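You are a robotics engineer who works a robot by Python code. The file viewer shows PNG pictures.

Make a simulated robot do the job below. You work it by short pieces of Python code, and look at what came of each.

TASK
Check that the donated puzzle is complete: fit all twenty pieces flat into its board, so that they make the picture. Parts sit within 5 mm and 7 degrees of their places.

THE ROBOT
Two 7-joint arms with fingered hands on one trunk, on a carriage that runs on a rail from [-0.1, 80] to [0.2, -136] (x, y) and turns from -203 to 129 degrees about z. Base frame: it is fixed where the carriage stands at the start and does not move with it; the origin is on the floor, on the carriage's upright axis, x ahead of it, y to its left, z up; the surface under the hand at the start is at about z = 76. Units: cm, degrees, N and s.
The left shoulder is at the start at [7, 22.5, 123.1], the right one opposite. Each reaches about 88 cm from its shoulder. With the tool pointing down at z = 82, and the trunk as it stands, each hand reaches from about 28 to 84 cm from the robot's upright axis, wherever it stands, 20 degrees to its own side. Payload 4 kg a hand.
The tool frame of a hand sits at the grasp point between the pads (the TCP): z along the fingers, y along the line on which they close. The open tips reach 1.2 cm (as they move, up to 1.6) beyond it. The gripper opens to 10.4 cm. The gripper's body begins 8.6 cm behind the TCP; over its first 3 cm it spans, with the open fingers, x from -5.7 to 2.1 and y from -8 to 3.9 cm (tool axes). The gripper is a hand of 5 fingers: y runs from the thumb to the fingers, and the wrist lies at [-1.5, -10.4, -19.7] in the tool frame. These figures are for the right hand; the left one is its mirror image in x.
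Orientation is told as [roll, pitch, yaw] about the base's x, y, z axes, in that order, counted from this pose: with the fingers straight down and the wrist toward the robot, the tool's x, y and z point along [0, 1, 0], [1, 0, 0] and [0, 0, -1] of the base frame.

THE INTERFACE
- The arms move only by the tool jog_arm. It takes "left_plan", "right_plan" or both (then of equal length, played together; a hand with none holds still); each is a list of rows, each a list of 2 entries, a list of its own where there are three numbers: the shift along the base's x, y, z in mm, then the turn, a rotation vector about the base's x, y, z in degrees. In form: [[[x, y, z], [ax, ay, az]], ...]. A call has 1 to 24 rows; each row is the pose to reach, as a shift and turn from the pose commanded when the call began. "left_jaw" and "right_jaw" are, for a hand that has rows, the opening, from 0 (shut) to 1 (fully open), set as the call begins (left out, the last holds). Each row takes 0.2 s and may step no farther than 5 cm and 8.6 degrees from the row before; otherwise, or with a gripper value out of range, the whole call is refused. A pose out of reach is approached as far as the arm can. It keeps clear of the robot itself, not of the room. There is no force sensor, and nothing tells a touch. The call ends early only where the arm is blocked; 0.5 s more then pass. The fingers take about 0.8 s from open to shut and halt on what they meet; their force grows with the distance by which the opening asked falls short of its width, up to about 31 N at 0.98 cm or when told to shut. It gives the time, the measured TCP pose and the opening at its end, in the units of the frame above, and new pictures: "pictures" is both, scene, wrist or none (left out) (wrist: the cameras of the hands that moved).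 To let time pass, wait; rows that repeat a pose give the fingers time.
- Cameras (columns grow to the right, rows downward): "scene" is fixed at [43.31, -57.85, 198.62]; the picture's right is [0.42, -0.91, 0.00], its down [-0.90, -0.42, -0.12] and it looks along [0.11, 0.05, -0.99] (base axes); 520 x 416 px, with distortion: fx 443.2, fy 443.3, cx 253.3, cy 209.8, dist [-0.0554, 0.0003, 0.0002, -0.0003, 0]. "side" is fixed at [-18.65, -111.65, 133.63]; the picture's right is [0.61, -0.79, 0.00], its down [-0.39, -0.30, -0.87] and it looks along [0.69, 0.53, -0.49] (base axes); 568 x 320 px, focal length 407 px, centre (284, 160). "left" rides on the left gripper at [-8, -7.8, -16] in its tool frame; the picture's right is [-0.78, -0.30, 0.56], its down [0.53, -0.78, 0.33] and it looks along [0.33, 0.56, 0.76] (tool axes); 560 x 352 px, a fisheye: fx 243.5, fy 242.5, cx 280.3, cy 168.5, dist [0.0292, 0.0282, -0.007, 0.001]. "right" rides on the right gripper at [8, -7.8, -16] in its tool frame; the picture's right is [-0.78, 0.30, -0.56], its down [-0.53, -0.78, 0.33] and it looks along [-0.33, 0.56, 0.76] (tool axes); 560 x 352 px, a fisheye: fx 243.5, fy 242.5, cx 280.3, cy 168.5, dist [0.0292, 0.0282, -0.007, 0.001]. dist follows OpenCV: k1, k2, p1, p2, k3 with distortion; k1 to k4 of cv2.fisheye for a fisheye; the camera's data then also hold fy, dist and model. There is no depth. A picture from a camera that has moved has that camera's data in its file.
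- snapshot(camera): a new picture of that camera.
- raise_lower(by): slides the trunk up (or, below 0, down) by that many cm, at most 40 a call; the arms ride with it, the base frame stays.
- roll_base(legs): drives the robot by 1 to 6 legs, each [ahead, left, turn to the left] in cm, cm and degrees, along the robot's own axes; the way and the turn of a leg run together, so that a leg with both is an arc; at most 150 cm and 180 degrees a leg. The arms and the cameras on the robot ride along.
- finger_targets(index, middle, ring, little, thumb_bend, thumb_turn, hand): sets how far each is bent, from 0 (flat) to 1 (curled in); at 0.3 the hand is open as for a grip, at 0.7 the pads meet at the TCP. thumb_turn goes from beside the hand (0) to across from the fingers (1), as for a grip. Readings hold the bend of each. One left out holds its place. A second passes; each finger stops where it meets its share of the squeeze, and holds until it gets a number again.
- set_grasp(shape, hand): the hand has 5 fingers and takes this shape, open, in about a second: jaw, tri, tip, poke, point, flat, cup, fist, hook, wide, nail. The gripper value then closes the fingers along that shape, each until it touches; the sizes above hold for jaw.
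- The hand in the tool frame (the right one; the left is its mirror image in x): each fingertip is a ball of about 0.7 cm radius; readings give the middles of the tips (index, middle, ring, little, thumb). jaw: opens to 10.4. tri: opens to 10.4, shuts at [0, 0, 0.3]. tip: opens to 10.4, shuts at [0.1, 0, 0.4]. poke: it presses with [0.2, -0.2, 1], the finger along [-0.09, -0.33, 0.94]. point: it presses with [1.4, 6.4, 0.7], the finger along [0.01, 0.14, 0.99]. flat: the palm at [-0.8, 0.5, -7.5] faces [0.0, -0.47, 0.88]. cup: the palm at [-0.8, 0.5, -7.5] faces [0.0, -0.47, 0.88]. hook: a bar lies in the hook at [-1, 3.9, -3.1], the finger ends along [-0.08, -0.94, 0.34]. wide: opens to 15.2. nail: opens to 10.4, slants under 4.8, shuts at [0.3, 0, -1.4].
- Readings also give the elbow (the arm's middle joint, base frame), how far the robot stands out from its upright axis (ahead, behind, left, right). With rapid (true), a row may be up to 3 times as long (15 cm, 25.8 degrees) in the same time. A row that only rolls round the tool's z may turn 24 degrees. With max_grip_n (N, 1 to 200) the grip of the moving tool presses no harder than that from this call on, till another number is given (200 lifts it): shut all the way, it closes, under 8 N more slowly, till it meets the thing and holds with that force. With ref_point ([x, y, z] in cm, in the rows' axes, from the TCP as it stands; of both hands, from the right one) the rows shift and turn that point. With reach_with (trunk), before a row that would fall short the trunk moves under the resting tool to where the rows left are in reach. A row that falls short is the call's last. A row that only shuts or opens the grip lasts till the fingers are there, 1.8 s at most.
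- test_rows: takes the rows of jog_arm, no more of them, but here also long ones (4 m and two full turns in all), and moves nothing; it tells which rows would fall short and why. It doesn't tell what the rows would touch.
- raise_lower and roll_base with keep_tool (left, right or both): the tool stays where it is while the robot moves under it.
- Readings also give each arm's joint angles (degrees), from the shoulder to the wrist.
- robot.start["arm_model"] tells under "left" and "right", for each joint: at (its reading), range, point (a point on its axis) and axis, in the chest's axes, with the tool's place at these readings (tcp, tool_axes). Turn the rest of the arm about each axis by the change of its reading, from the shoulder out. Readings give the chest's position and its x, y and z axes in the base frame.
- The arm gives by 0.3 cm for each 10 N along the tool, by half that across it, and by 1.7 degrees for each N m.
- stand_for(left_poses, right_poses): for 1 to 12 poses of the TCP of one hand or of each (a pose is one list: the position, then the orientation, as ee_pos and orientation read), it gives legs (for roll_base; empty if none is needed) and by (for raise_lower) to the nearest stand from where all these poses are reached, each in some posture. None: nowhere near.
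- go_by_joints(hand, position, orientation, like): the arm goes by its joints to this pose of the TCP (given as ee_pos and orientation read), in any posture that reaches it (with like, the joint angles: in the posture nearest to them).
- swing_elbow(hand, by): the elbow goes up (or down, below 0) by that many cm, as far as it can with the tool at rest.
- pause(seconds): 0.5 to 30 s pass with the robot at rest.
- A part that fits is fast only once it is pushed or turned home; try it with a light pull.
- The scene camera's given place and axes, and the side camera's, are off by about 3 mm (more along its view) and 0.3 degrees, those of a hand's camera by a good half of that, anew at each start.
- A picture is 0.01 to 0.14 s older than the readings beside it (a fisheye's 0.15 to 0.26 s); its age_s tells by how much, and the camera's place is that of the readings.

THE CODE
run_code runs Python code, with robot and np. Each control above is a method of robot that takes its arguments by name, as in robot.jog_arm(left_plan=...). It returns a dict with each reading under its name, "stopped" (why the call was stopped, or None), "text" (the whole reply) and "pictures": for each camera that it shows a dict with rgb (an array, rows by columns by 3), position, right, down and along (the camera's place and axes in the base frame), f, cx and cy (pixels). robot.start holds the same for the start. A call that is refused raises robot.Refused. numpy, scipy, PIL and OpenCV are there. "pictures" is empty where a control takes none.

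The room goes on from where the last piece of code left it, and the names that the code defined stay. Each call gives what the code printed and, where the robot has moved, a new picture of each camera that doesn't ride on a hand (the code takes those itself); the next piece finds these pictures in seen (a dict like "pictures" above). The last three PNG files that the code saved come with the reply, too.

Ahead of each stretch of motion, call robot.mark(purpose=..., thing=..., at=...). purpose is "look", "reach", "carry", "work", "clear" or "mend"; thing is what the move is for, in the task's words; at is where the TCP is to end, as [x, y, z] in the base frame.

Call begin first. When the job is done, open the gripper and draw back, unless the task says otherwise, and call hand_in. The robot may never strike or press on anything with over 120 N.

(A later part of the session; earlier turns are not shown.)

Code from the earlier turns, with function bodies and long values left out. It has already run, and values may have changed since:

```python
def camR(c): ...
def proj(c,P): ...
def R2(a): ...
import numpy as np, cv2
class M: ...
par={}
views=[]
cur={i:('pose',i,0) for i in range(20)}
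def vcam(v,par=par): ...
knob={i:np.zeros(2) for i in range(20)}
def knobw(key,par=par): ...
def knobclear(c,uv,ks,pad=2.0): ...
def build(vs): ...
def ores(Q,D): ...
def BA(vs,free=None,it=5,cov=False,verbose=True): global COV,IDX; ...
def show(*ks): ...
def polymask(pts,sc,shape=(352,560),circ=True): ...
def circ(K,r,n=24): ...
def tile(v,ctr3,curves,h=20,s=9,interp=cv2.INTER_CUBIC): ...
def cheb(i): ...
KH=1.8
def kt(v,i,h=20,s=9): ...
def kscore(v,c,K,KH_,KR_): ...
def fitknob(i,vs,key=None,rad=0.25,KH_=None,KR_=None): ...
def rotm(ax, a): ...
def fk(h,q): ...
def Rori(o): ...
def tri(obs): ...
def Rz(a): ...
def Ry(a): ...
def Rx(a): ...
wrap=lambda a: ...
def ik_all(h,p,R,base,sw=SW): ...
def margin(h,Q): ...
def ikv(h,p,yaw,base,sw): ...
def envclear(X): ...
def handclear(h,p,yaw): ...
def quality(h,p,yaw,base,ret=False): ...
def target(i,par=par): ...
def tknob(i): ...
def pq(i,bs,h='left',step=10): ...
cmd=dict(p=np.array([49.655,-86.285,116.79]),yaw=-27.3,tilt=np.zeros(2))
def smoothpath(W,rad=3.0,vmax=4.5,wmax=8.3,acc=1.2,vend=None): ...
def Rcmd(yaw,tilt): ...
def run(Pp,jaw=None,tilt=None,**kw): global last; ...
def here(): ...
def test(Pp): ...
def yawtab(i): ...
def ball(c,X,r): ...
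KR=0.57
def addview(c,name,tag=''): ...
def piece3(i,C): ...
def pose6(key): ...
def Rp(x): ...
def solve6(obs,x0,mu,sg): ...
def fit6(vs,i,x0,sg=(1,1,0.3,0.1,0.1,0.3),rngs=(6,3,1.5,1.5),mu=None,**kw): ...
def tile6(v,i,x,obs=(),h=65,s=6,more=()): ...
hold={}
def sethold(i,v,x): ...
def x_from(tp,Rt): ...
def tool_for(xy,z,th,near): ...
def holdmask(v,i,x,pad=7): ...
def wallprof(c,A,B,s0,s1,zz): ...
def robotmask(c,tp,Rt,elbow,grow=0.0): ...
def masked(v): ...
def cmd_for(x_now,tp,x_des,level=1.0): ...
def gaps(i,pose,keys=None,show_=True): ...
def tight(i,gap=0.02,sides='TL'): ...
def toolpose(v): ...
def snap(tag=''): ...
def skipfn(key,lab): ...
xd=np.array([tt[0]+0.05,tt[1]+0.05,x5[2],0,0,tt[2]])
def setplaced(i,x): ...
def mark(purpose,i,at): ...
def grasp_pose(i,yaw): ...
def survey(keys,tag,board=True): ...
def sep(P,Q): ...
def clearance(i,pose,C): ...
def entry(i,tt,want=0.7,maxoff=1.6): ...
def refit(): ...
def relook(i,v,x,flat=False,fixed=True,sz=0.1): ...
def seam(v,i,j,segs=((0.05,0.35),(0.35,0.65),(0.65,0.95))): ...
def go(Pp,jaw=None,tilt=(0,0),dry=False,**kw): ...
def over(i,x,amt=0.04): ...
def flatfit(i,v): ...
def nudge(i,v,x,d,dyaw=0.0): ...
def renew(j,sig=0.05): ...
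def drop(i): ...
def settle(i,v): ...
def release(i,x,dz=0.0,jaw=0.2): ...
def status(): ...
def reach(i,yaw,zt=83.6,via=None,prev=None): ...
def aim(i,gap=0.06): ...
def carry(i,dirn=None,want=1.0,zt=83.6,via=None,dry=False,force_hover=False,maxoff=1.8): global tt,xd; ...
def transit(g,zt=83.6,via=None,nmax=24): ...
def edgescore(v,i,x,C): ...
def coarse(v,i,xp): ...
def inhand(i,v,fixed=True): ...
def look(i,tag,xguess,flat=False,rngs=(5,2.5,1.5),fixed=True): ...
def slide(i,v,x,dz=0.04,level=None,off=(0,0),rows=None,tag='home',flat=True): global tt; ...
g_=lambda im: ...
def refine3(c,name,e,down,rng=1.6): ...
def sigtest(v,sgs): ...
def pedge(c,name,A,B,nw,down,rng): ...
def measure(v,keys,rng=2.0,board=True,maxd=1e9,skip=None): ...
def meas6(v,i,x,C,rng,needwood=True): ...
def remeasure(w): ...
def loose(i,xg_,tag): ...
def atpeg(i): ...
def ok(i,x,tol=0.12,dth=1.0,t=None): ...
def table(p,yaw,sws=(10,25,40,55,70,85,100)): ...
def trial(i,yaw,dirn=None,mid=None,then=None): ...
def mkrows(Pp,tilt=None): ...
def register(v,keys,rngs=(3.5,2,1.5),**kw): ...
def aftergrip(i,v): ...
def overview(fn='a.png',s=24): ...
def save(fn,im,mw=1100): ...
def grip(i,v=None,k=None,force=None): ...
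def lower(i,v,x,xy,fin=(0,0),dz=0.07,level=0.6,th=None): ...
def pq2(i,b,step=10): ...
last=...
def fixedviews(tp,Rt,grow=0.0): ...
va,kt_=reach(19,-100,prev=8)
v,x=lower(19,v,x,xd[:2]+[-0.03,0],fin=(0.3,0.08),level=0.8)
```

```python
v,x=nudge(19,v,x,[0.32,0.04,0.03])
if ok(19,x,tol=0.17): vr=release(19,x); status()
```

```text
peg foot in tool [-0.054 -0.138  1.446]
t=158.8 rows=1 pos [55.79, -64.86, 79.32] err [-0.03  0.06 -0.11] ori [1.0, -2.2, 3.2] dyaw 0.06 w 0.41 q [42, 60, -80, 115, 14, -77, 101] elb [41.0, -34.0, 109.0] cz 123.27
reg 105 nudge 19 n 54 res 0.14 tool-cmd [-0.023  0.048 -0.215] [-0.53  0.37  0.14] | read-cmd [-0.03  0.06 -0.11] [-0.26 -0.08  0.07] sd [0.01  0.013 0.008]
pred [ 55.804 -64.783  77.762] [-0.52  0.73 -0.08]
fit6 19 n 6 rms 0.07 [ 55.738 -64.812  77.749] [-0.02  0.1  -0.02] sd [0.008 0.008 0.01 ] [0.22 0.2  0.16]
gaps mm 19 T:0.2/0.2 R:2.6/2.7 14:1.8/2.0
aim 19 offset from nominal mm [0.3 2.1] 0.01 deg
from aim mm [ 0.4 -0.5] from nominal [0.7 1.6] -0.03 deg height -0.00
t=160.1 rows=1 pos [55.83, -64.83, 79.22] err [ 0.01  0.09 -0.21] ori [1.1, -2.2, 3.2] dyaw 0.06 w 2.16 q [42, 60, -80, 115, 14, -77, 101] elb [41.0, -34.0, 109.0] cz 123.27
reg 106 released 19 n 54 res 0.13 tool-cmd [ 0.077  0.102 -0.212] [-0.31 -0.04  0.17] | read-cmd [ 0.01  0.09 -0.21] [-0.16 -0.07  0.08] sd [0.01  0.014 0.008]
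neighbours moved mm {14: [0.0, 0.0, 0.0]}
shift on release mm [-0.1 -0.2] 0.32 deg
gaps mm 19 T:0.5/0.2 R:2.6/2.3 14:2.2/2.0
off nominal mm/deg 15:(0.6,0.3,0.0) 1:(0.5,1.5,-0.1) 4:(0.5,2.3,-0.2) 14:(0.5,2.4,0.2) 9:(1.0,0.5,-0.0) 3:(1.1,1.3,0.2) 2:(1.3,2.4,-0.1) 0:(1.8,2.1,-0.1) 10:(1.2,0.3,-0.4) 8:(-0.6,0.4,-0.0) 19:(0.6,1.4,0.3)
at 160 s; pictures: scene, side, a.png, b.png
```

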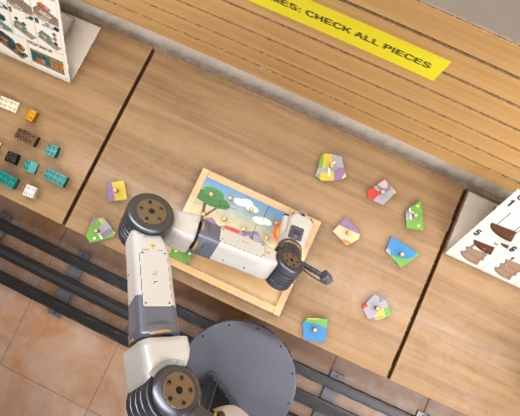

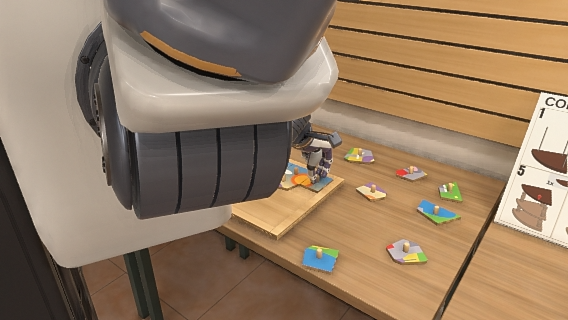

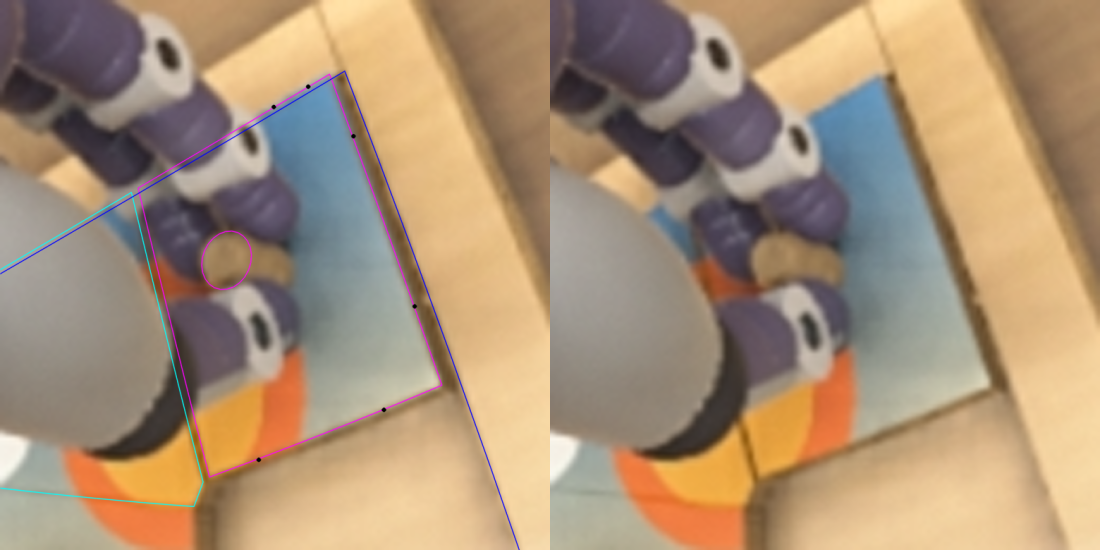

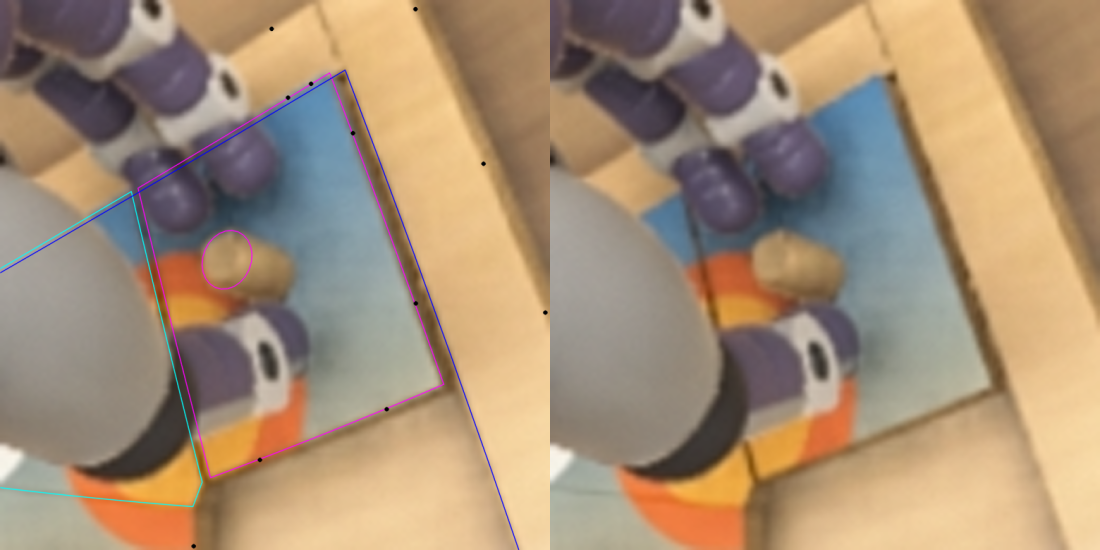

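```python
trial(11,20,then=(16,10))
bias=np.array([0.1,0.1,-0.15]); va,kt_=reach(11,20,prev=19)
```

```text
11 20 -> -140 None clear 20.0 every row is in reach
rows 8 clear 20.0 max turn 5.4 every row is in reach
t=162.2 rows=8 pos [61.58, -77.46, 78.21] err [ 0.1   0.2  -0.14] ori [0.1, -0.1, 20.1] dyaw 0.10 w 2.24 q [50, 33, -76, 88, 21, -89, 105] elb [45.0, -49.0, 104.0] cz 123.29
reg 107 around 11 n 50 res 0.11 tool-cmd [-0.063  0.095 -0.232] [0.04 0.26 0.14] | read-cmd [ 0.1   0.2  -0.14] [ 0.13 -0.06  0.1 ] sd [0.013 0.011 0.006]
peg shift [ 0.02 -0.02] peg foot in tool [-0.159  0.173  1.387] tips [[-0.89, 1.78, 0.38], [0.81, 1.79, 0.38], [-0.01, -1.77, 0.31]]
board moved? [-0.     0.013] 0.032 deg sd [0.0128 0.0115 0.0008]
N 3822 robust chi 0.52 le103:56/0.05px le106:60/0.09px le107:50/0.07px si108:6/0.10px sc109:4/0.06px
zt 76.737 zr 77.516 zb 77.753 g 0.056 HW [23.92  31.914] bin [24.108 32.148] cam [ 0.0027 -0.0573 -0.4473 -0.0009 -0.0027 -0.0009]
gaps mm 19 T:0.5/0.2 R:2.6/2.3 14:2.3/2.1
off nominal mm/deg 15:(0.7,0.4,0.0) 1:(0.6,1.6,-0.1) 4:(0.5,2.3,-0.2) 14:(0.5,2.4,0.1) 9:(1.1,0.6,-0.0) 3:(0.9,1.4,0.3) 2:(1.3,2.5,-0.1) 0:(1.7,2.0,-0.2) 10:(1.2,0.4,-0.4) 8:(-0.6,0.6,0.0) 19:(0.6,1.3,0.3) 
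reg 107 around 11 n 48 res 0.07 tool-cmd [-0.078  0.1   -0.242] [0.09 0.23 0.13] | read-cmd [ 0.1   0.2  -0.14] [ 0.13 -0.06  0.1 ] sd [0.012 0.01  0.006]
peg foot in tool [-0.15  0.19  1.37]
at 162 s; pictures: scene, side, a.png
```

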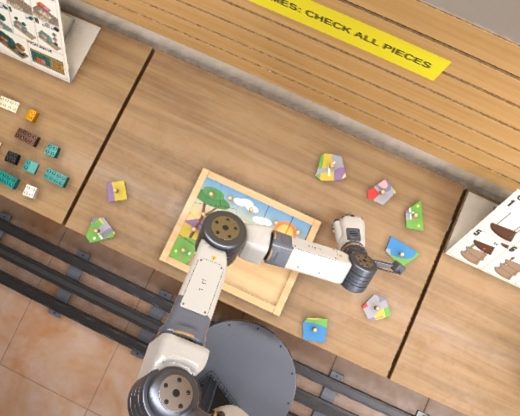

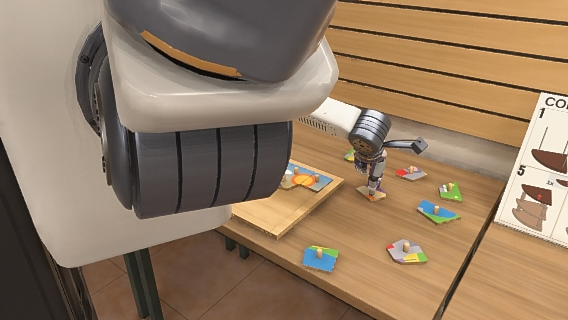

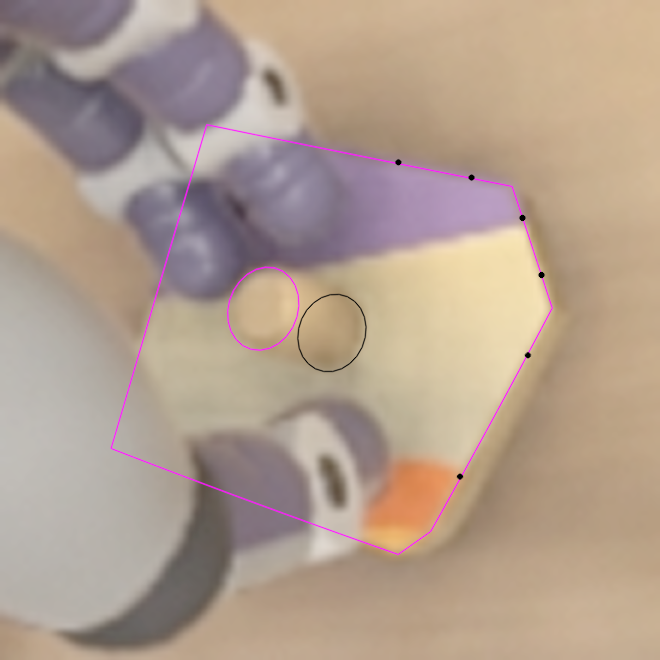

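```python
def lower(i,v,x,xy,fin=(0,0),dz=0.08,level=0.7,th=None):
    """from a hover: line up, go straight down into the recess, then shift home"""
    th=aim(i)[2] if th is None else th; zb=par['zb'][0]; fin=np.array(fin,float)
    xd=np.array([*xy,zb+dz,0,0,th]); g,tl=cmd_for(x,v['tp'],xd,level=level); h0=here(); D=g[2]-h0[2]; print('step',(g-h0).round(2),'fin',fin.round(2),'tilt',tl.round(1))
    zs=[(-0.1/D,0),(0.3,0),(0.62,0),(0.87,0)]+([(1,1)] if np.linalg.norm(fin)<0.45 else [(1,0.3),(1,0.75),(1,1)])
    P=[np.r_[g[:2]+fin*f,h0[2]+z*D,g[3]] for z,f in zs]
    if abs(g[3]-h0[3])>8: P=[(h0+P[0])/2]+P
    elif np.linalg.norm((g-h0)[:2])<0.08 and abs(g[3]-h0[3])<1.5: P=P[1:]
    sethold(i,v,x); run(np.array(P),tilt=tl); print(np.array(last['left_fingertips'])[[0,1,4]].tolist())
    return look(i,'home %d'%i,xd+[*fin,0,0,0,0],flat=True)
vg,xg=grip(11,va,kt_); assert (hold['p']+hold['R']@np.r_[knob[11],0])[2]<1.65
bias=np.array([0.1,0.05,-0.1]); carry(11,want=0.4,maxoff=1.6); print(np.array(last['left_fingertips'])[[0,1,4]].tolist()); v,x=look(11,'entry 11',xd)
```

```text
t=163.7 rows=1 pos [61.57, -77.44, 78.21] err [ 0.09  0.22 -0.14] ori [0.0, 0.0, 20.0] dyaw 0.00 w 0.61 q [50, 33, -76, 88, 21, -89, 105] elb [45.0, -49.0, 104.0] cz 123.29
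[[-0.91, 1.14, 0.42], [0.9, 0.76, 0.35], [0.04, -0.95, 0.19]] [0.67, 0.7, 0.98, 0.99, 0.67, 1.0]
reg 110 grip 11 n 42 res 0.06 tool-cmd [-0.052  0.106 -0.279] [0.02 0.14 0.07] | read-cmd [ 0.09  0.22 -0.14] [ 0.  0. -0.] sd [0.014 0.01  0.006]
fit6 11 n 8 rms 0.14 [ 61.886 -77.32   76.737] [  0.04   0.52 159.7 ] sd [0.013 0.014 0.019] [0.44 0.39 0.4 ]
moved by [0.11 0.05 0.  ] [0.  0.5 0. ]
peg foot in tool [-0.145  0.281  1.332]
aim 11 offset from nominal mm [0.8 2. ] 0.01 deg
gaps mm 11 0:1.3/1.2 14:1.2/1.2 19:0.8/1.1 R:3.2/3.2
entry offset [-0.8  0. ] clearance 0.32
hover [  48.88  -64.12   80.44 -139.63]
rows 24 clear 20.0 max turn 8.9 every row is in reach
t=169.0 rows=24 pos [48.79, -63.96, 80.23] err [-0.09  0.16 -0.21] ori [-0.1, 0.0, -139.4] dyaw 0.23 w 0.61 q [61, 64, -92, 95, 115, -61, -97] elb [43.0, -34.0, 115.0] cz 123.35
[[-0.79, 1.09, 0.45], [0.9, 0.76, 0.35], [0.04, -0.99, 0.18]]
reg 111 entry 11 n 50 res 0.10 tool-cmd [-0.072  0.101 -0.141] [ 0.18 -0.02  0.22] | read-cmd [-0.09  0.16 -0.21] [0.08 0.06 0.23] sd [0.015 0.012 0.009]
pred [ 48.459 -64.397  78.96 ] [ 0.29 -0.39  0.22]
fit6 11 n 8 rms 0.04 [ 48.585 -64.37   78.958] [ 0.99 -3.67  0.85] sd [0.014 0.039 0.067] [1.54 0.74 0.47]
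fit6 11 n 12 rms 0.14 [ 48.592 -64.351  79.048] [-0.01 -4.32  1.11] sd [0.013 0.039 0.04 ] [1.38 0.68 0.43]
gaps mm 11 0:2.9/2.1 14:5.9/5.8 19:9.7/8.9 R:4.7/3.7
peg foot in tool [-0.1   0.15  1.24] lowest edge above floor 1.10
at 169 s; pictures: scene, side, b.png, a.png
```

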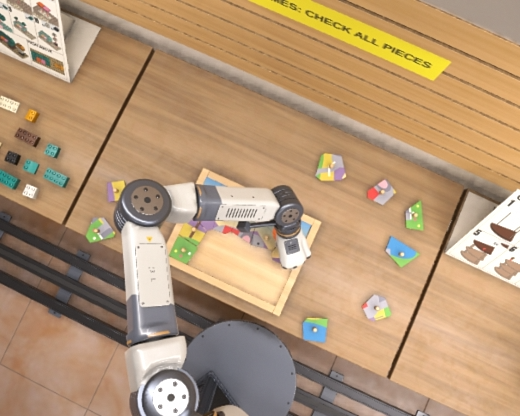

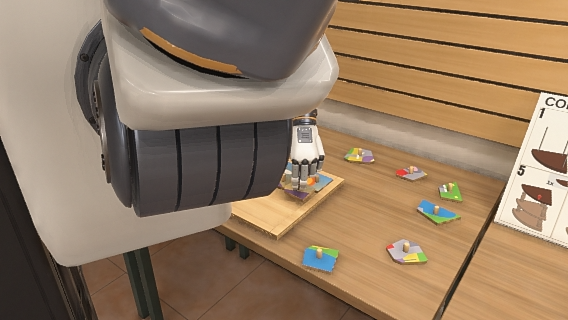

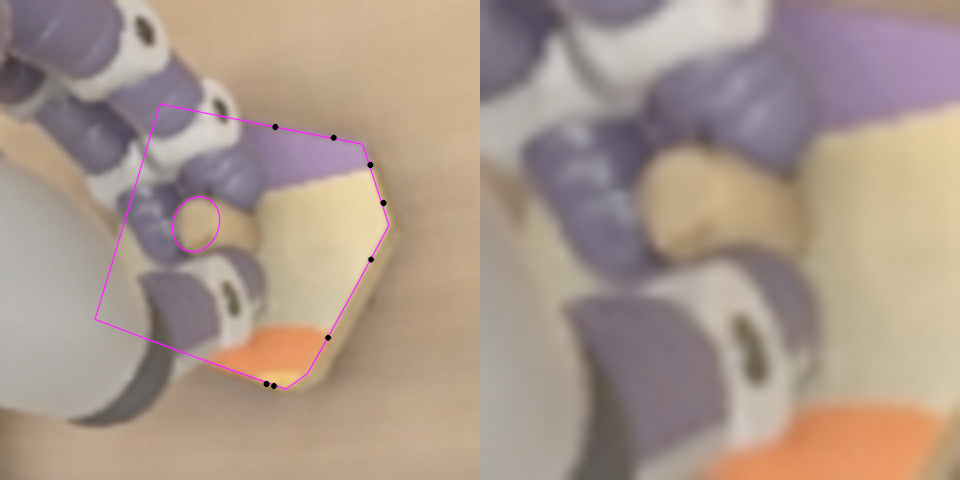

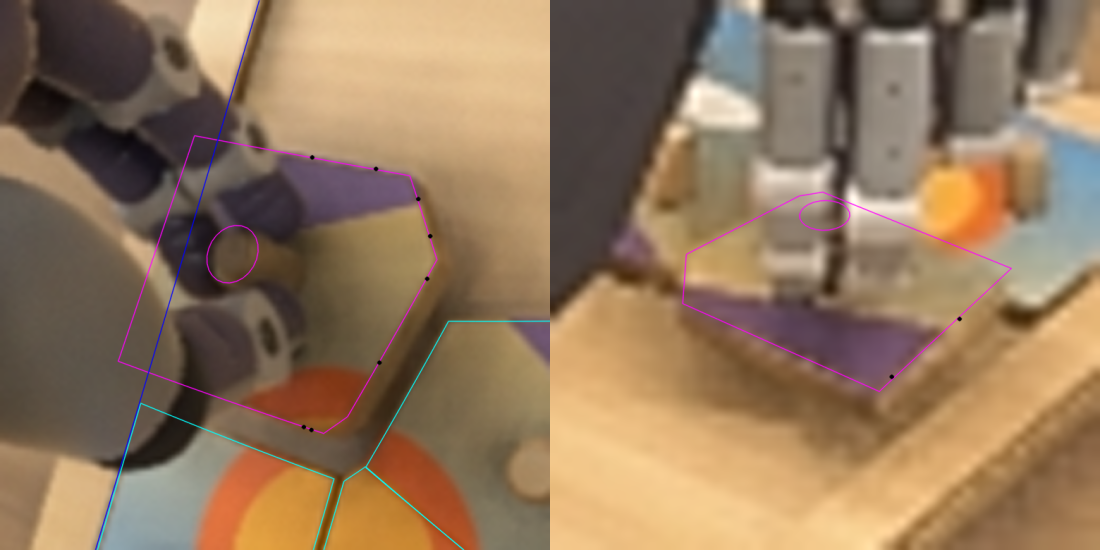

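```python
x=np.array([48.59,-64.36,79.0,*np.radians([0.5,-4.0,1.0])])
v,x=lower(11,v,x,xd[:2]+[0,-0.02],fin=(0.92,0.0),level=0.8)
if ok(11,x,tol=0.15): vr=release(11,x,dz=0.06); status()
```

```text
aim 11 offset from nominal mm [0.8 2. ] 0.01 deg
step [ 0.12 -0.11 -1.18 -1.  ] fin [0.92 0.  ] tilt [-0.3  3.2]
peg foot in tool [-0.091  0.161  1.289]
t=170.9 rows=7 pos [49.91, -64.05, 79.26] err [-0.01  0.18  0.01] ori [-1.9, -2.4, -140.5] dyaw 0.13 w 0.48 q [59, 60, -91, 88, 119, -65, -101] elb [44.0, -35.0, 114.0] cz 123.35
[[-0.79, 1.09, 0.45], [0.84, 0.62, 0.37], [0.02, -0.98, 0.27]]
reg 112 home 11 n 48 res 0.12 tool-cmd [-0.133  0.131 -0.157] [ 0.34 -0.23  0.07] | read-cmd [-0.01  0.18  0.01] [ 0.28 -0.15  0.08] sd [0.014 0.011 0.009]
pred [ 49.492 -64.437  77.815] [ 0.25 -1.   -0.14]
fit6 11 n 4 rms 0.10 [ 49.445 -64.439  77.829] [ 0.1  -0.74 -0.3 ] sd [0.015 0.024 0.036] [0.64 0.65 0.41]
gaps mm 11 0:1.1/1.1 14:1.0/1.0 19:0.5/1.1 R:3.2/3.5
aim 11 offset from nominal mm [0.8 2. ] 0.01 deg
from aim mm [0.2 0.1] from nominal [0.9 2.2] -0.30 deg height 0.08
t=172.2 rows=1 pos [49.88, -64.09, 79.22] err [-0.04  0.14 -0.09] ori [-2.0, -2.9, -140.4] dyaw 0.23 w 2.15 q [59, 60, -91, 88, 119, -65, -102] elb [44.0, -35.0, 114.0] cz 123.35
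reg 113 released 11 n 48 res 0.09 tool-cmd [ 0.005  0.165 -0.207] [0.15 0.13 0.12] | read-cmd [-0.04  0.14 -0.09] [0.03 0.3  0.18] sd [0.014 0.011 0.008]
neighbours moved mm {0: [0.2, 0.0, 0.0], 14: [-0.1, -0.0, -0.0], 19: [-0.5, 0.4, -0.1]}
shift on release mm [0.  0.3] -0.47 deg
gaps mm 11 0:0.7/1.0 14:0.7/0.8 19:-0.1/0.7 R:3.3/4.0
off nominal mm/deg 15:(0.7,0.4,0.0) 1:(0.6,1.6,-0.1) 4:(0.5,2.3,-0.2) 14:(0.5,2.4,0.1) 9:(1.1,0.6,-0.0) 3:(0.9,1.4,0.3) 2:(1.3,2.5,-0.1) 0:(1.9,2.0,-0.2) 10:(1.2,0.4,-0.4) 8:(-0.6,0.6,0.0) 19:(0.1,1.7,0.2) 11:(1.0,2.5,-0.8)
at 172 s; pictures: scene, side, a.png, b.png
```

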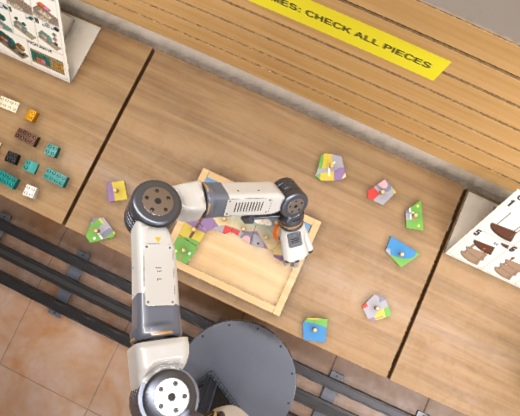

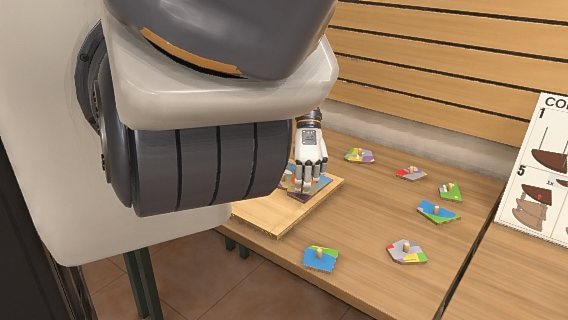

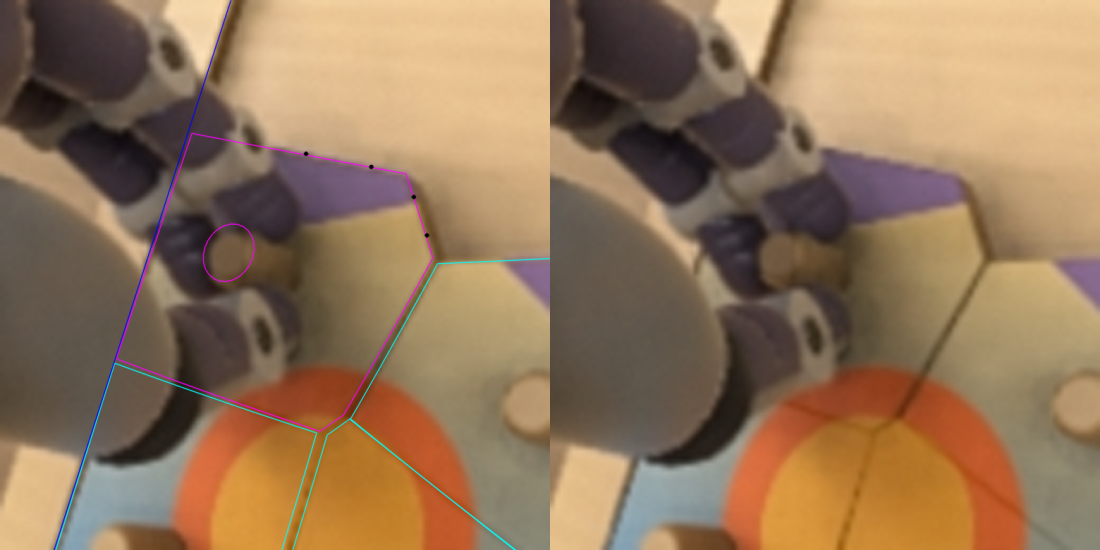

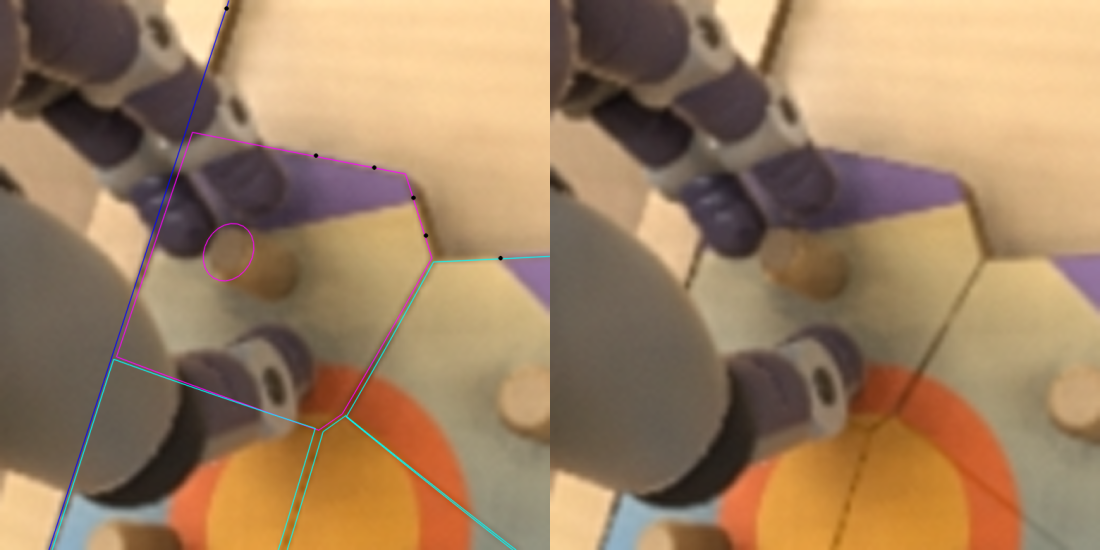

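```python
trial(16,-10,then=(6,-50))
bias=np.array([0.05,0.13,-0.22]); va,kt_=reach(16,-10,prev=11)
```

```text
16 -10 -> -148 None clear 5.5 every row is in reach
rows 21 clear 20.9 max turn 8.0 every row is in reach
t=176.9 rows=21 pos [46.25, -92.54, 78.22] err [ 0.1   0.21 -0.21] ori [-0.1, 0.1, -9.9] dyaw 0.10 w 2.21 q [47, 17, -83, 94, 12, -89, 95] elb [42.0, -58.0, 101.0] cz 123.38
reg 114 around 16 n 36 res 0.06 tool-cmd [ 0.091  0.273 -0.273] [0.13 0.26 0.2 ] | read-cmd [ 0.1   0.21 -0.21] [-0.08  0.12  0.1 ] sd [0.022 0.025 0.031]
peg shift [-0.06 -0.13] peg foot in tool [-0.364 -0.042  1.417] tips [[-0.89, 1.73, 0.43], [0.95, 1.84, 0.41], [-0.02, -1.82, 0.24]]
board moved? [0.001 0.009] 0.015 deg sd [0.0135 0.012  0.0009]
N 3970 robust chi 0.51 sc109:4/0.05px le111:50/0.07px le113:52/0.06px le114:36/0.06px si115:6/0.07px sc116:6/0.19px
zt 76.741 zr 77.521 zb 77.757 g 0.054 HW [23.909 31.899] bin [24.108 32.149] cam [ 0.0011 -0.0634 -0.4478 -0.0008 -0.0027 -0.001 ]
gaps mm 11 0:0.7/1.1 14:0.8/0.9 19:-0.1/0.7 R:3.3/4.1
off nominal mm/deg 15:(0.7,0.5,0.0) 1:(0.6,1.6,-0.1) 4:(0.6,2.3,-0.2) 14:(0.6,2.4,0.1) 9:(1.1,0.6,-0.0) 3:(0.9,1.7,-0.2) 2:(1.3,2.5,0.0) 0:(1.9,2.1,-0.2) 10:(1.2,0.5,-0.4) 8:(-0.7,0.6,0.0) 19:(0.2,1.8,0.0) 11:(1.0,2.5,-0.8) 
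reg 114 around 16 n 36 res 0.06 tool-cmd [ 0.079  0.272 -0.271] [0.12 0.26 0.2 ] | read-cmd [ 0.1   0.21 -0.21] [-0.08  0.12  0.1 ] sd [0.022 0.025 0.031]
peg foot in tool [-0.37 -0.04  1.41]
at 177 s; pictures: scene, side, a.png
```

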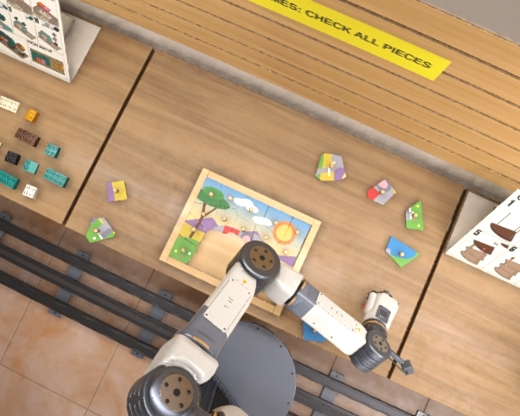

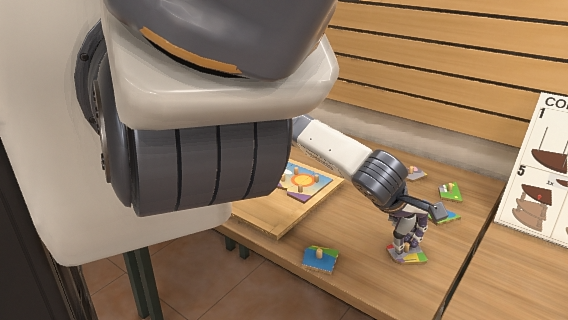

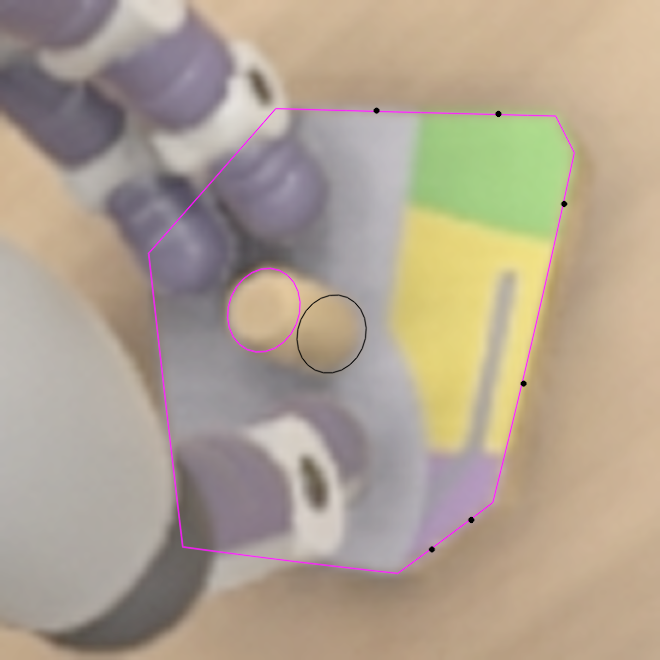

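```python
vg,xg=grip(16,va,kt_); assert (hold['p']+hold['R']@np.r_[knob[16],0])[2]<1.65
bias=np.array([-0.03,0.1,-0.15]); carry(16,want=0.9,maxoff=2.2); print(np.array(last['left_fingertips'])[[0,1,4]].tolist()); v,x=look(16,'entry 16',xd)
```

```text
correct [-0.09 -0.28  0.04]
t=177.5 rows=1 pos [46.15, -92.86, 78.29] err [ 0.1   0.2  -0.18] ori [-0.1, 0.1, -9.9] dyaw 0.10 w 2.21 q [47, 16, -83, 93, 12, -89, 95] elb [42.0, -58.0, 101.0] cz 123.38
t=179.0 rows=1 pos [46.17, -92.83, 78.29] err [ 0.12  0.23 -0.18] ori [-0.1, 0.1, -9.9] dyaw 0.10 w 0.55 q [47, 16, -83, 93, 12, -89, 95] elb [42.0, -58.0, 101.0] cz 123.38
[[-0.81, 0.58, 0.34], [0.85, 0.91, 0.39], [-0.02, -1.14, 0.24]] [0.7, 0.69, 0.99, 0.99, 0.66, 1.0]
reg 117 grip 16 n 28 res 0.10 tool-cmd [ 0.144  0.212 -0.361] [0.07 0.15 0.15] | read-cmd [ 0.12  0.23 -0.18] [-0.08  0.12  0.1 ] sd [0.035 0.038 0.058]
fit6 16 n 8 rms 0.08 [ 46.261 -92.998  76.735] [  0.36   0.35 138.67] sd [0.011 0.011 0.018] [0.4  0.41 0.31]
moved by [ 0.06  0.01 -0.01] [0.4 0.4 1.4]
peg foot in tool [ 0.017 -0.023  1.374]
aim 16 offset from nominal mm [1.1 0.8] -0.01 deg
gaps mm 16 3:1.0/0.9 8:1.9/1.9 10:0.9/0.6 9:0.9/0.9
entry offset [-0.91 -1.19] clearance 0.93
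low [  42.65  -46.46   79.53 -148.54]
rows 24 clear 20.9 max turn 8.0 every row is in reach
t=184.2 rows=24 pos [42.62, -46.41, 79.36] err [-0.03  0.05 -0.17] ori [0.0, -0.1, -148.7] dyaw -0.16 w 0.48 q [62, 85, -106, 102, 118, -63, -124] elb [36.0, -26.0, 121.0] cz 123.38
[[-0.84, 0.68, 0.36], [0.89, 0.83, 0.33], [-0.07, -1.23, 0.24]]
reg 118 entry 16 n 38 res 0.18 tool-cmd [ 0.042  0.05  -0.205] [-0.    0.16 -0.13] | read-cmd [-0.03  0.05 -0.17] [-0.05  0.09 -0.16] sd [0.018 0.026 0.011]
pred [ 42.531 -46.344  77.952] [-0.09 -0.19 -0.15]
fit6 16 n 8 rms 0.05 [ 42.582 -46.322  77.904] [ 0.73 -2.64  0.39] sd [0.01  0.029 0.056] [1.42 0.64 0.48]
fit6 16 n 8 rms 0.04 [ 42.581 -46.32   77.895] [ 1.   -2.61  0.34] sd [0.011 0.03  0.063] [1.58 0.67 0.51]
gaps mm 16 3:9.7/9.3 8:7.9/7.8 10:14.1/13.4 9:15.0/14.9
peg foot in tool [ 0.02 -0.08  1.42] lowest edge above floor -0.04
at 184 s; pictures: scene, side, b.png, a.png
```

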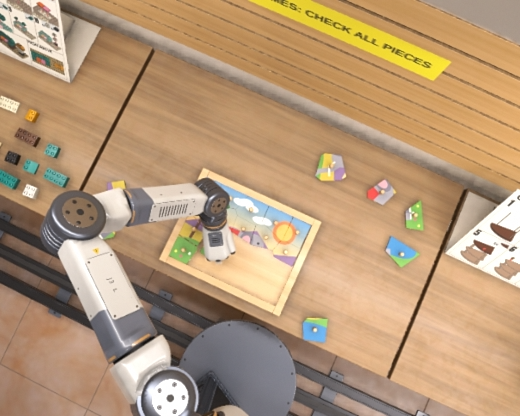

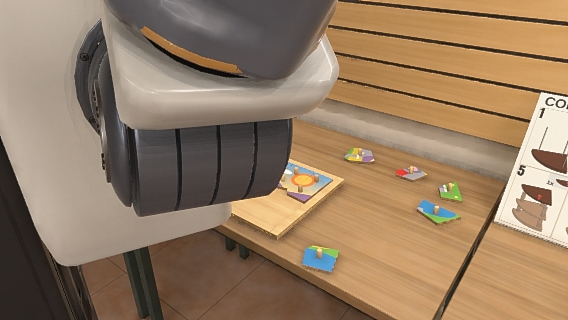

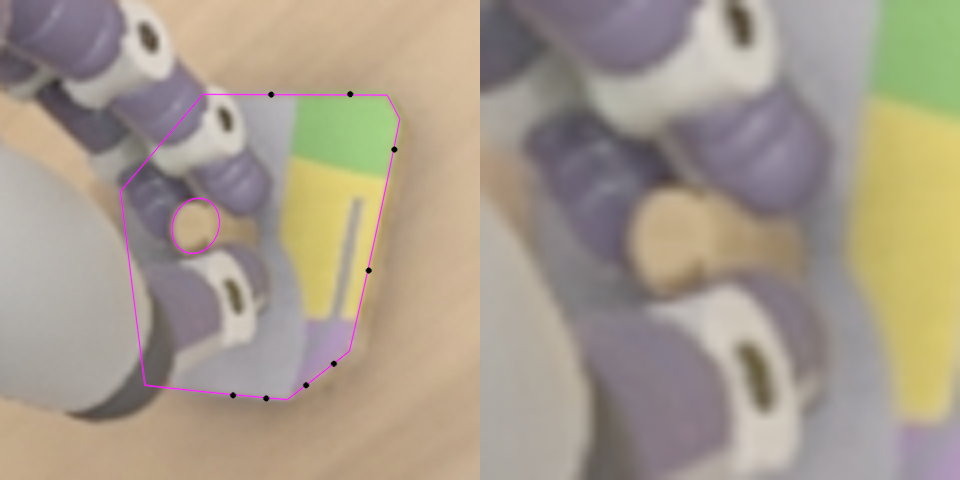

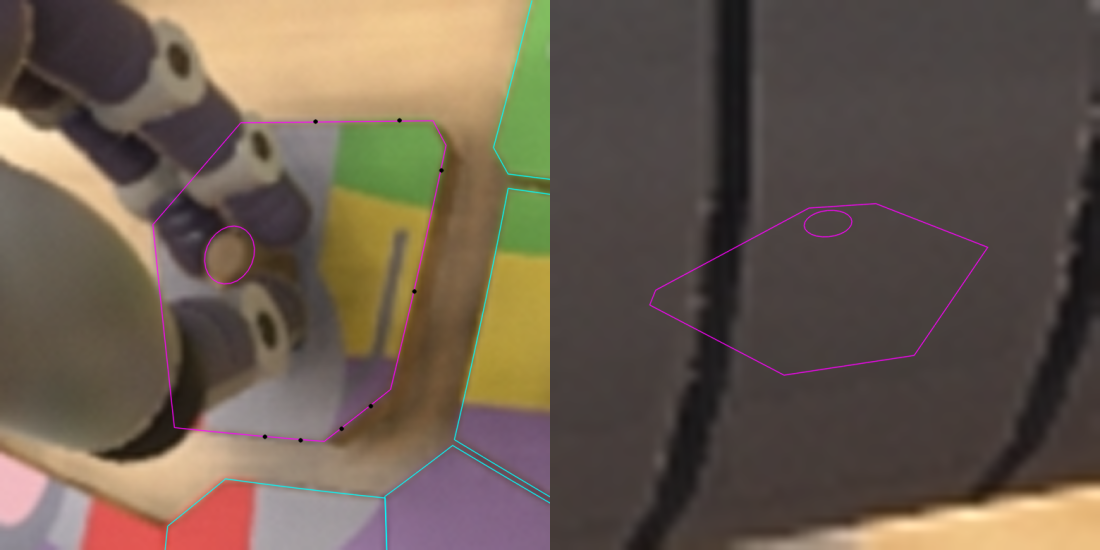

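```python
v,x=slide(16,v,x,dz=0.09,off=(0.15,0.06),level=0.7)
if ok(16,x): vr=release(16,x,dz=0.03); status()
```

```text
aim 16 offset from nominal mm [1.1 0.8] -0.01 deg
step [ 0.99  1.29 -0.05 -0.36] tilt [-0.7  1.8]
peg foot in tool [ 0.021 -0.079  1.424]
t=185.3 rows=3 pos [43.67, -45.05, 79.42] err [ 0.03  0.12 -0.06] ori [-0.6, -1.9, -148.7] dyaw 0.19 w 0.49 q [62, 85, -105, 98, 121, -66, -128] elb [36.0, -26.0, 120.0] cz 123.38
[[-0.84, 0.68, 0.36], [0.89, 0.83, 0.33], [-0.02, -1.04, 0.21]]
reg 119 home 16 n 38 res 0.12 tool-cmd [ 0.036  0.029 -0.111] [ 0.29 -0.04  0.23] | read-cmd [ 0.03  0.12 -0.06] [0.22 0.1  0.18] sd [0.022 0.033 0.017]
pred [ 43.524 -45.059  77.941] [ 0.61 -0.98  0.35]
fit6 16 n 2 rms 0.06 [ 43.498 -45.058  77.95 ] [ 0.45 -0.82  0.02] sd [0.02  0.04  0.038] [0.65 0.66 0.39]
gaps mm 16 3:-0.3/-0.4 8:2.2/2.2 10:0.3/-0.0 9:-0.3/-0.3
aim 16 offset from nominal mm [1.1 0.8] -0.01 deg
from aim mm [1.2 0.5] from nominal [2.4 1.3] 0.04 deg height 0.19
t=186.6 rows=1 pos [43.59, -45.06, 79.43] err [-0.05  0.11 -0.08] ori [-0.6, -1.9, -148.6] dyaw 0.29 w 2.16 q [62, 85, -105, 98, 121, -66, -128] elb [36.0, -26.0, 120.0] cz 123.38
reg 120 released 16 n 36 res 0.14 tool-cmd [ 0.044  0.115 -0.178] [ 0.34 -0.03  0.2 ] | read-cmd [-0.05  0.11 -0.08] [0.22 0.1  0.28] sd [0.023 0.035 0.018]
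neighbours moved mm {3: [0.0, 0.0, 0.0], 8: [0.2, 0.1, -0.0], 10: [0.0, 0.5, 0.2], 9: [0.0, 0.1, -0.1]}
shift on release mm [-0.2  0. ] 0.25 deg
gaps mm 16 3:-0.0/-0.3 8:2.0/2.0 10:0.9/0.4 9:-0.1/-0.2
off nominal mm/deg 15:(0.7,0.5,0.0) 1:(0.6,1.6,-0.1) 4:(0.6,2.3,-0.2) 14:(0.6,2.4,0.1) 9:(1.1,0.8,-0.1) 3:(0.9,1.7,-0.2) 2:(1.3,2.5,0.0) 0:(1.9,2.1,-0.2) 10:(1.2,0.9,-0.2) 8:(-0.4,0.7,-0.0) 19:(0.2,1.8,0.0) 11:(1.0,2.5,-0.8) 16:(2.2,1.3,0.3)
at 187 s; pictures: scene, side, a.png, b.png
```

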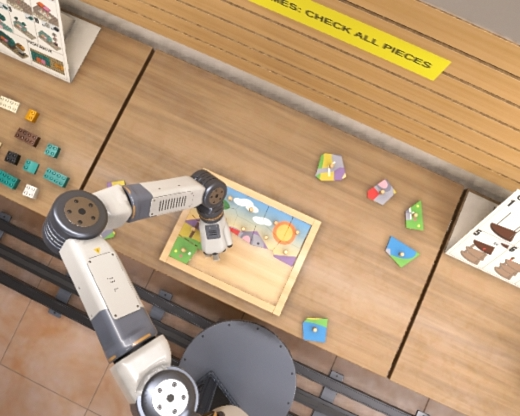

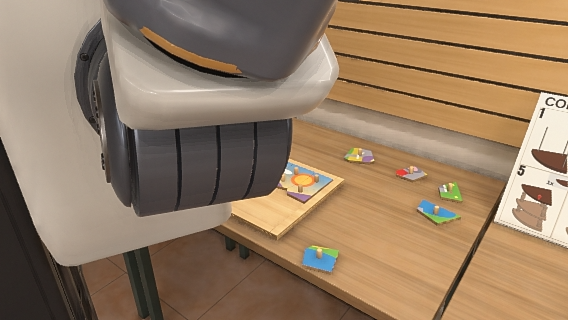

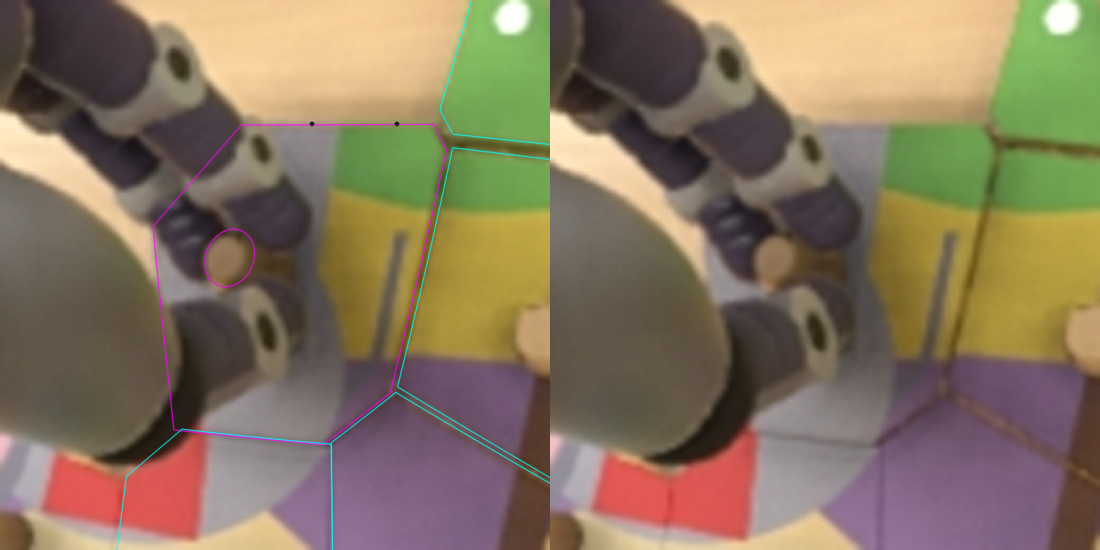

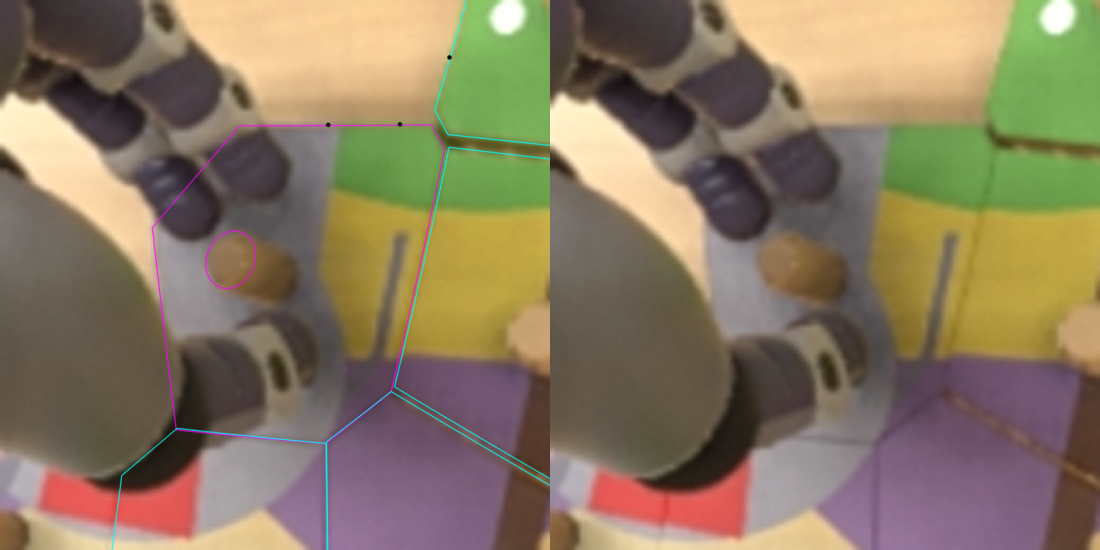

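```python
ims=[]
for i in(6,5,13,7,17,12,18):
    K=knobw(cur[i]); c_=[]
    for w in views:
        if w['name']!='left' or not w['obs'] or 'tp' not in w: continue
        c=vcam(w); u=proj(c,K+[0,0,0.9]); Q=camR(c)@(K-c['position'])
        if Q[2]>0 and 25<u[0]<535 and 15<u[1]<337 and np.hypot(u[0]-280,u[1]-168)<265 and not w['mask'][int(u[1])-8:int(u[1])+8,int(u[0])-8:int(u[0])+8].any() and any(o['key']==cur[i] for o in w['obs']): c_.append((np.linalg.norm(Q),w['id']))
    c_.sort(); print(i,[(round(a),b) for a,b in c_[:6]])
    Vv={w['id']:w for w in views}; ws=[Vv[b] for a,b in c_[:6]]
    if ws:
        d,_=fitknob(i,[dict(w,mask=None) for w in ws],rad=0.2); print('  shift',d.round(2)); K2=K+[*d,0]
        ims.append(tile(ws[0],K+[0,0,.9],[(circ(K2,KR),(0,0,0)),(circ(K2+[0,0,KH],KR),(255,0,255))],16,7))
save('a.png',np.hstack(ims),mw=1600)
```

```text
6 [(27, 107), (43, 91), (46, 114)]
  shift [0.02 0.07]
5 [(20, 23), (35, 107), (35, 106), (36, 103), (46, 15), (46, 14)]
  shift [ 0.04 -0.02]
13 [(18, 50)]
  shift [-0.    0.12]
7 [(25, 107), (41, 114), (45, 6), (45, 9), (51, 91)]
  shift [-0.01 -0.02]
17 []
12 [(19, 107), (32, 114), (35, 6), (35, 9), (37, 5)]
  shift [-0.05 -0.03]
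18 [(18, 6), (18, 9), (21, 5), (37, 98), (37, 111), (38, 113)]
  shift [0.05 0.05]
at 187 s; pictures: a.png
```

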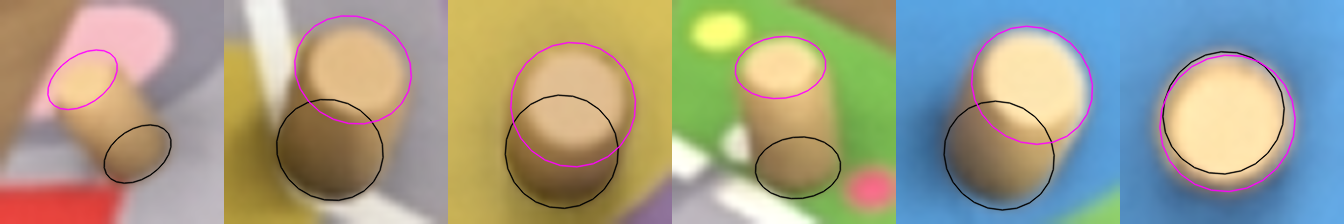

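```python
for i,d in{6:(.02,.07),5:(.04,-.02),13:(0,.12),7:(-.01,-.02),12:(-.05,-.03),18:(.05,.05)}.items(): knob[i]=knob[i]+R2(-par[cur[i]][2])@np.array(d)
trial(6,-40,then=(5,-35)); trial(5,55); trial(5,-35)
bias=np.array([0.03,0.15,-0.25]); va,kt_=reach(6,-40,prev=16)
```

```text
6 -40 -> -107 None clear 4.9 every row is in reach
5 55 -> 121 None clear 6.1 left hand would fall short: row 13, 14, 15, 16 (row 13: joint 6, 7 at its end (1 is at the shoulder); short by 4.4 cm and 8.0 degrees; another posture of the arm reaches the last pose; with reach_with
5 -35 -> 31 None clear 4.9 every row is in reach
rows 18 clear 5.6 max turn 8.2 every row is in reach
t=190.7 rows=18 pos [75.95, -81.69, 78.22] err [ 0.04  0.03 -0.24] ori [-0.3, 0.2, -39.9] dyaw 0.10 w 2.24 q [78, 27, -121, 50, 92, -19, 21] elb [50.0, -55.0, 116.0] cz 123.32
reg 121 around 6 n 30 res 0.10 tool-cmd [-0.031  0.088 -0.215] [-0.14  0.42  0.2 ] | read-cmd [ 0.04  0.03 -0.24] [-0.1   0.35  0.1 ] sd [0.017 0.014 0.009]
peg shift [-0.1  -0.01] peg foot in tool [-0.051 -0.054  1.506] tips [[-0.81, 1.69, 0.4], [0.88, 1.86, 0.33], [0.08, -1.86, 0.26]]
board moved? [-0.004  0.013] 0.043 deg sd [0.0156 0.0109 0.0009]
N 4082 robust chi 0.52 sc116:6/0.19px le118:38/0.15px le120:38/0.08px le121:30/0.06px sc123:6/0.09px
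zt 76.741 zr 77.520 zb 77.756 g 0.054 HW [23.92  31.912] bin [24.12  32.162] cam [ 0.0015 -0.0581 -0.4533 -0.0008 -0.0027 -0.0009]
gaps mm 16 3:-0.0/-0.3 8:2.0/2.0 10:0.8/0.4 9:-0.1/-0.2
off nominal mm/deg 15:(0.7,0.5,-0.1) 1:(0.6,1.6,-0.1) 4:(0.6,2.4,-0.2) 14:(0.6,2.5,0.1) 9:(1.1,0.8,-0.1) 3:(0.9,1.7,-0.2) 2:(1.4,2.5,0.0) 0:(1.9,2.1,-0.2) 10:(1.2,0.9,-0.2) 8:(-0.5,0.7,-0.0) 19:(0.2,1.8,0.0) 11:(1.0,2.5,-0.8) 16:(2.2,1.3,0.2) 
reg 121 around 6 n 30 res 0.06 tool-cmd [-0.019  0.071 -0.212] [-0.14  0.41  0.2 ] | read-cmd [ 0.04  0.03 -0.24] [-0.1   0.35  0.1 ] sd [0.017 0.014 0.009]
peg foot in tool [-0.05 -0.06  1.51]
at 191 s; pictures: scene, side, a.png
```

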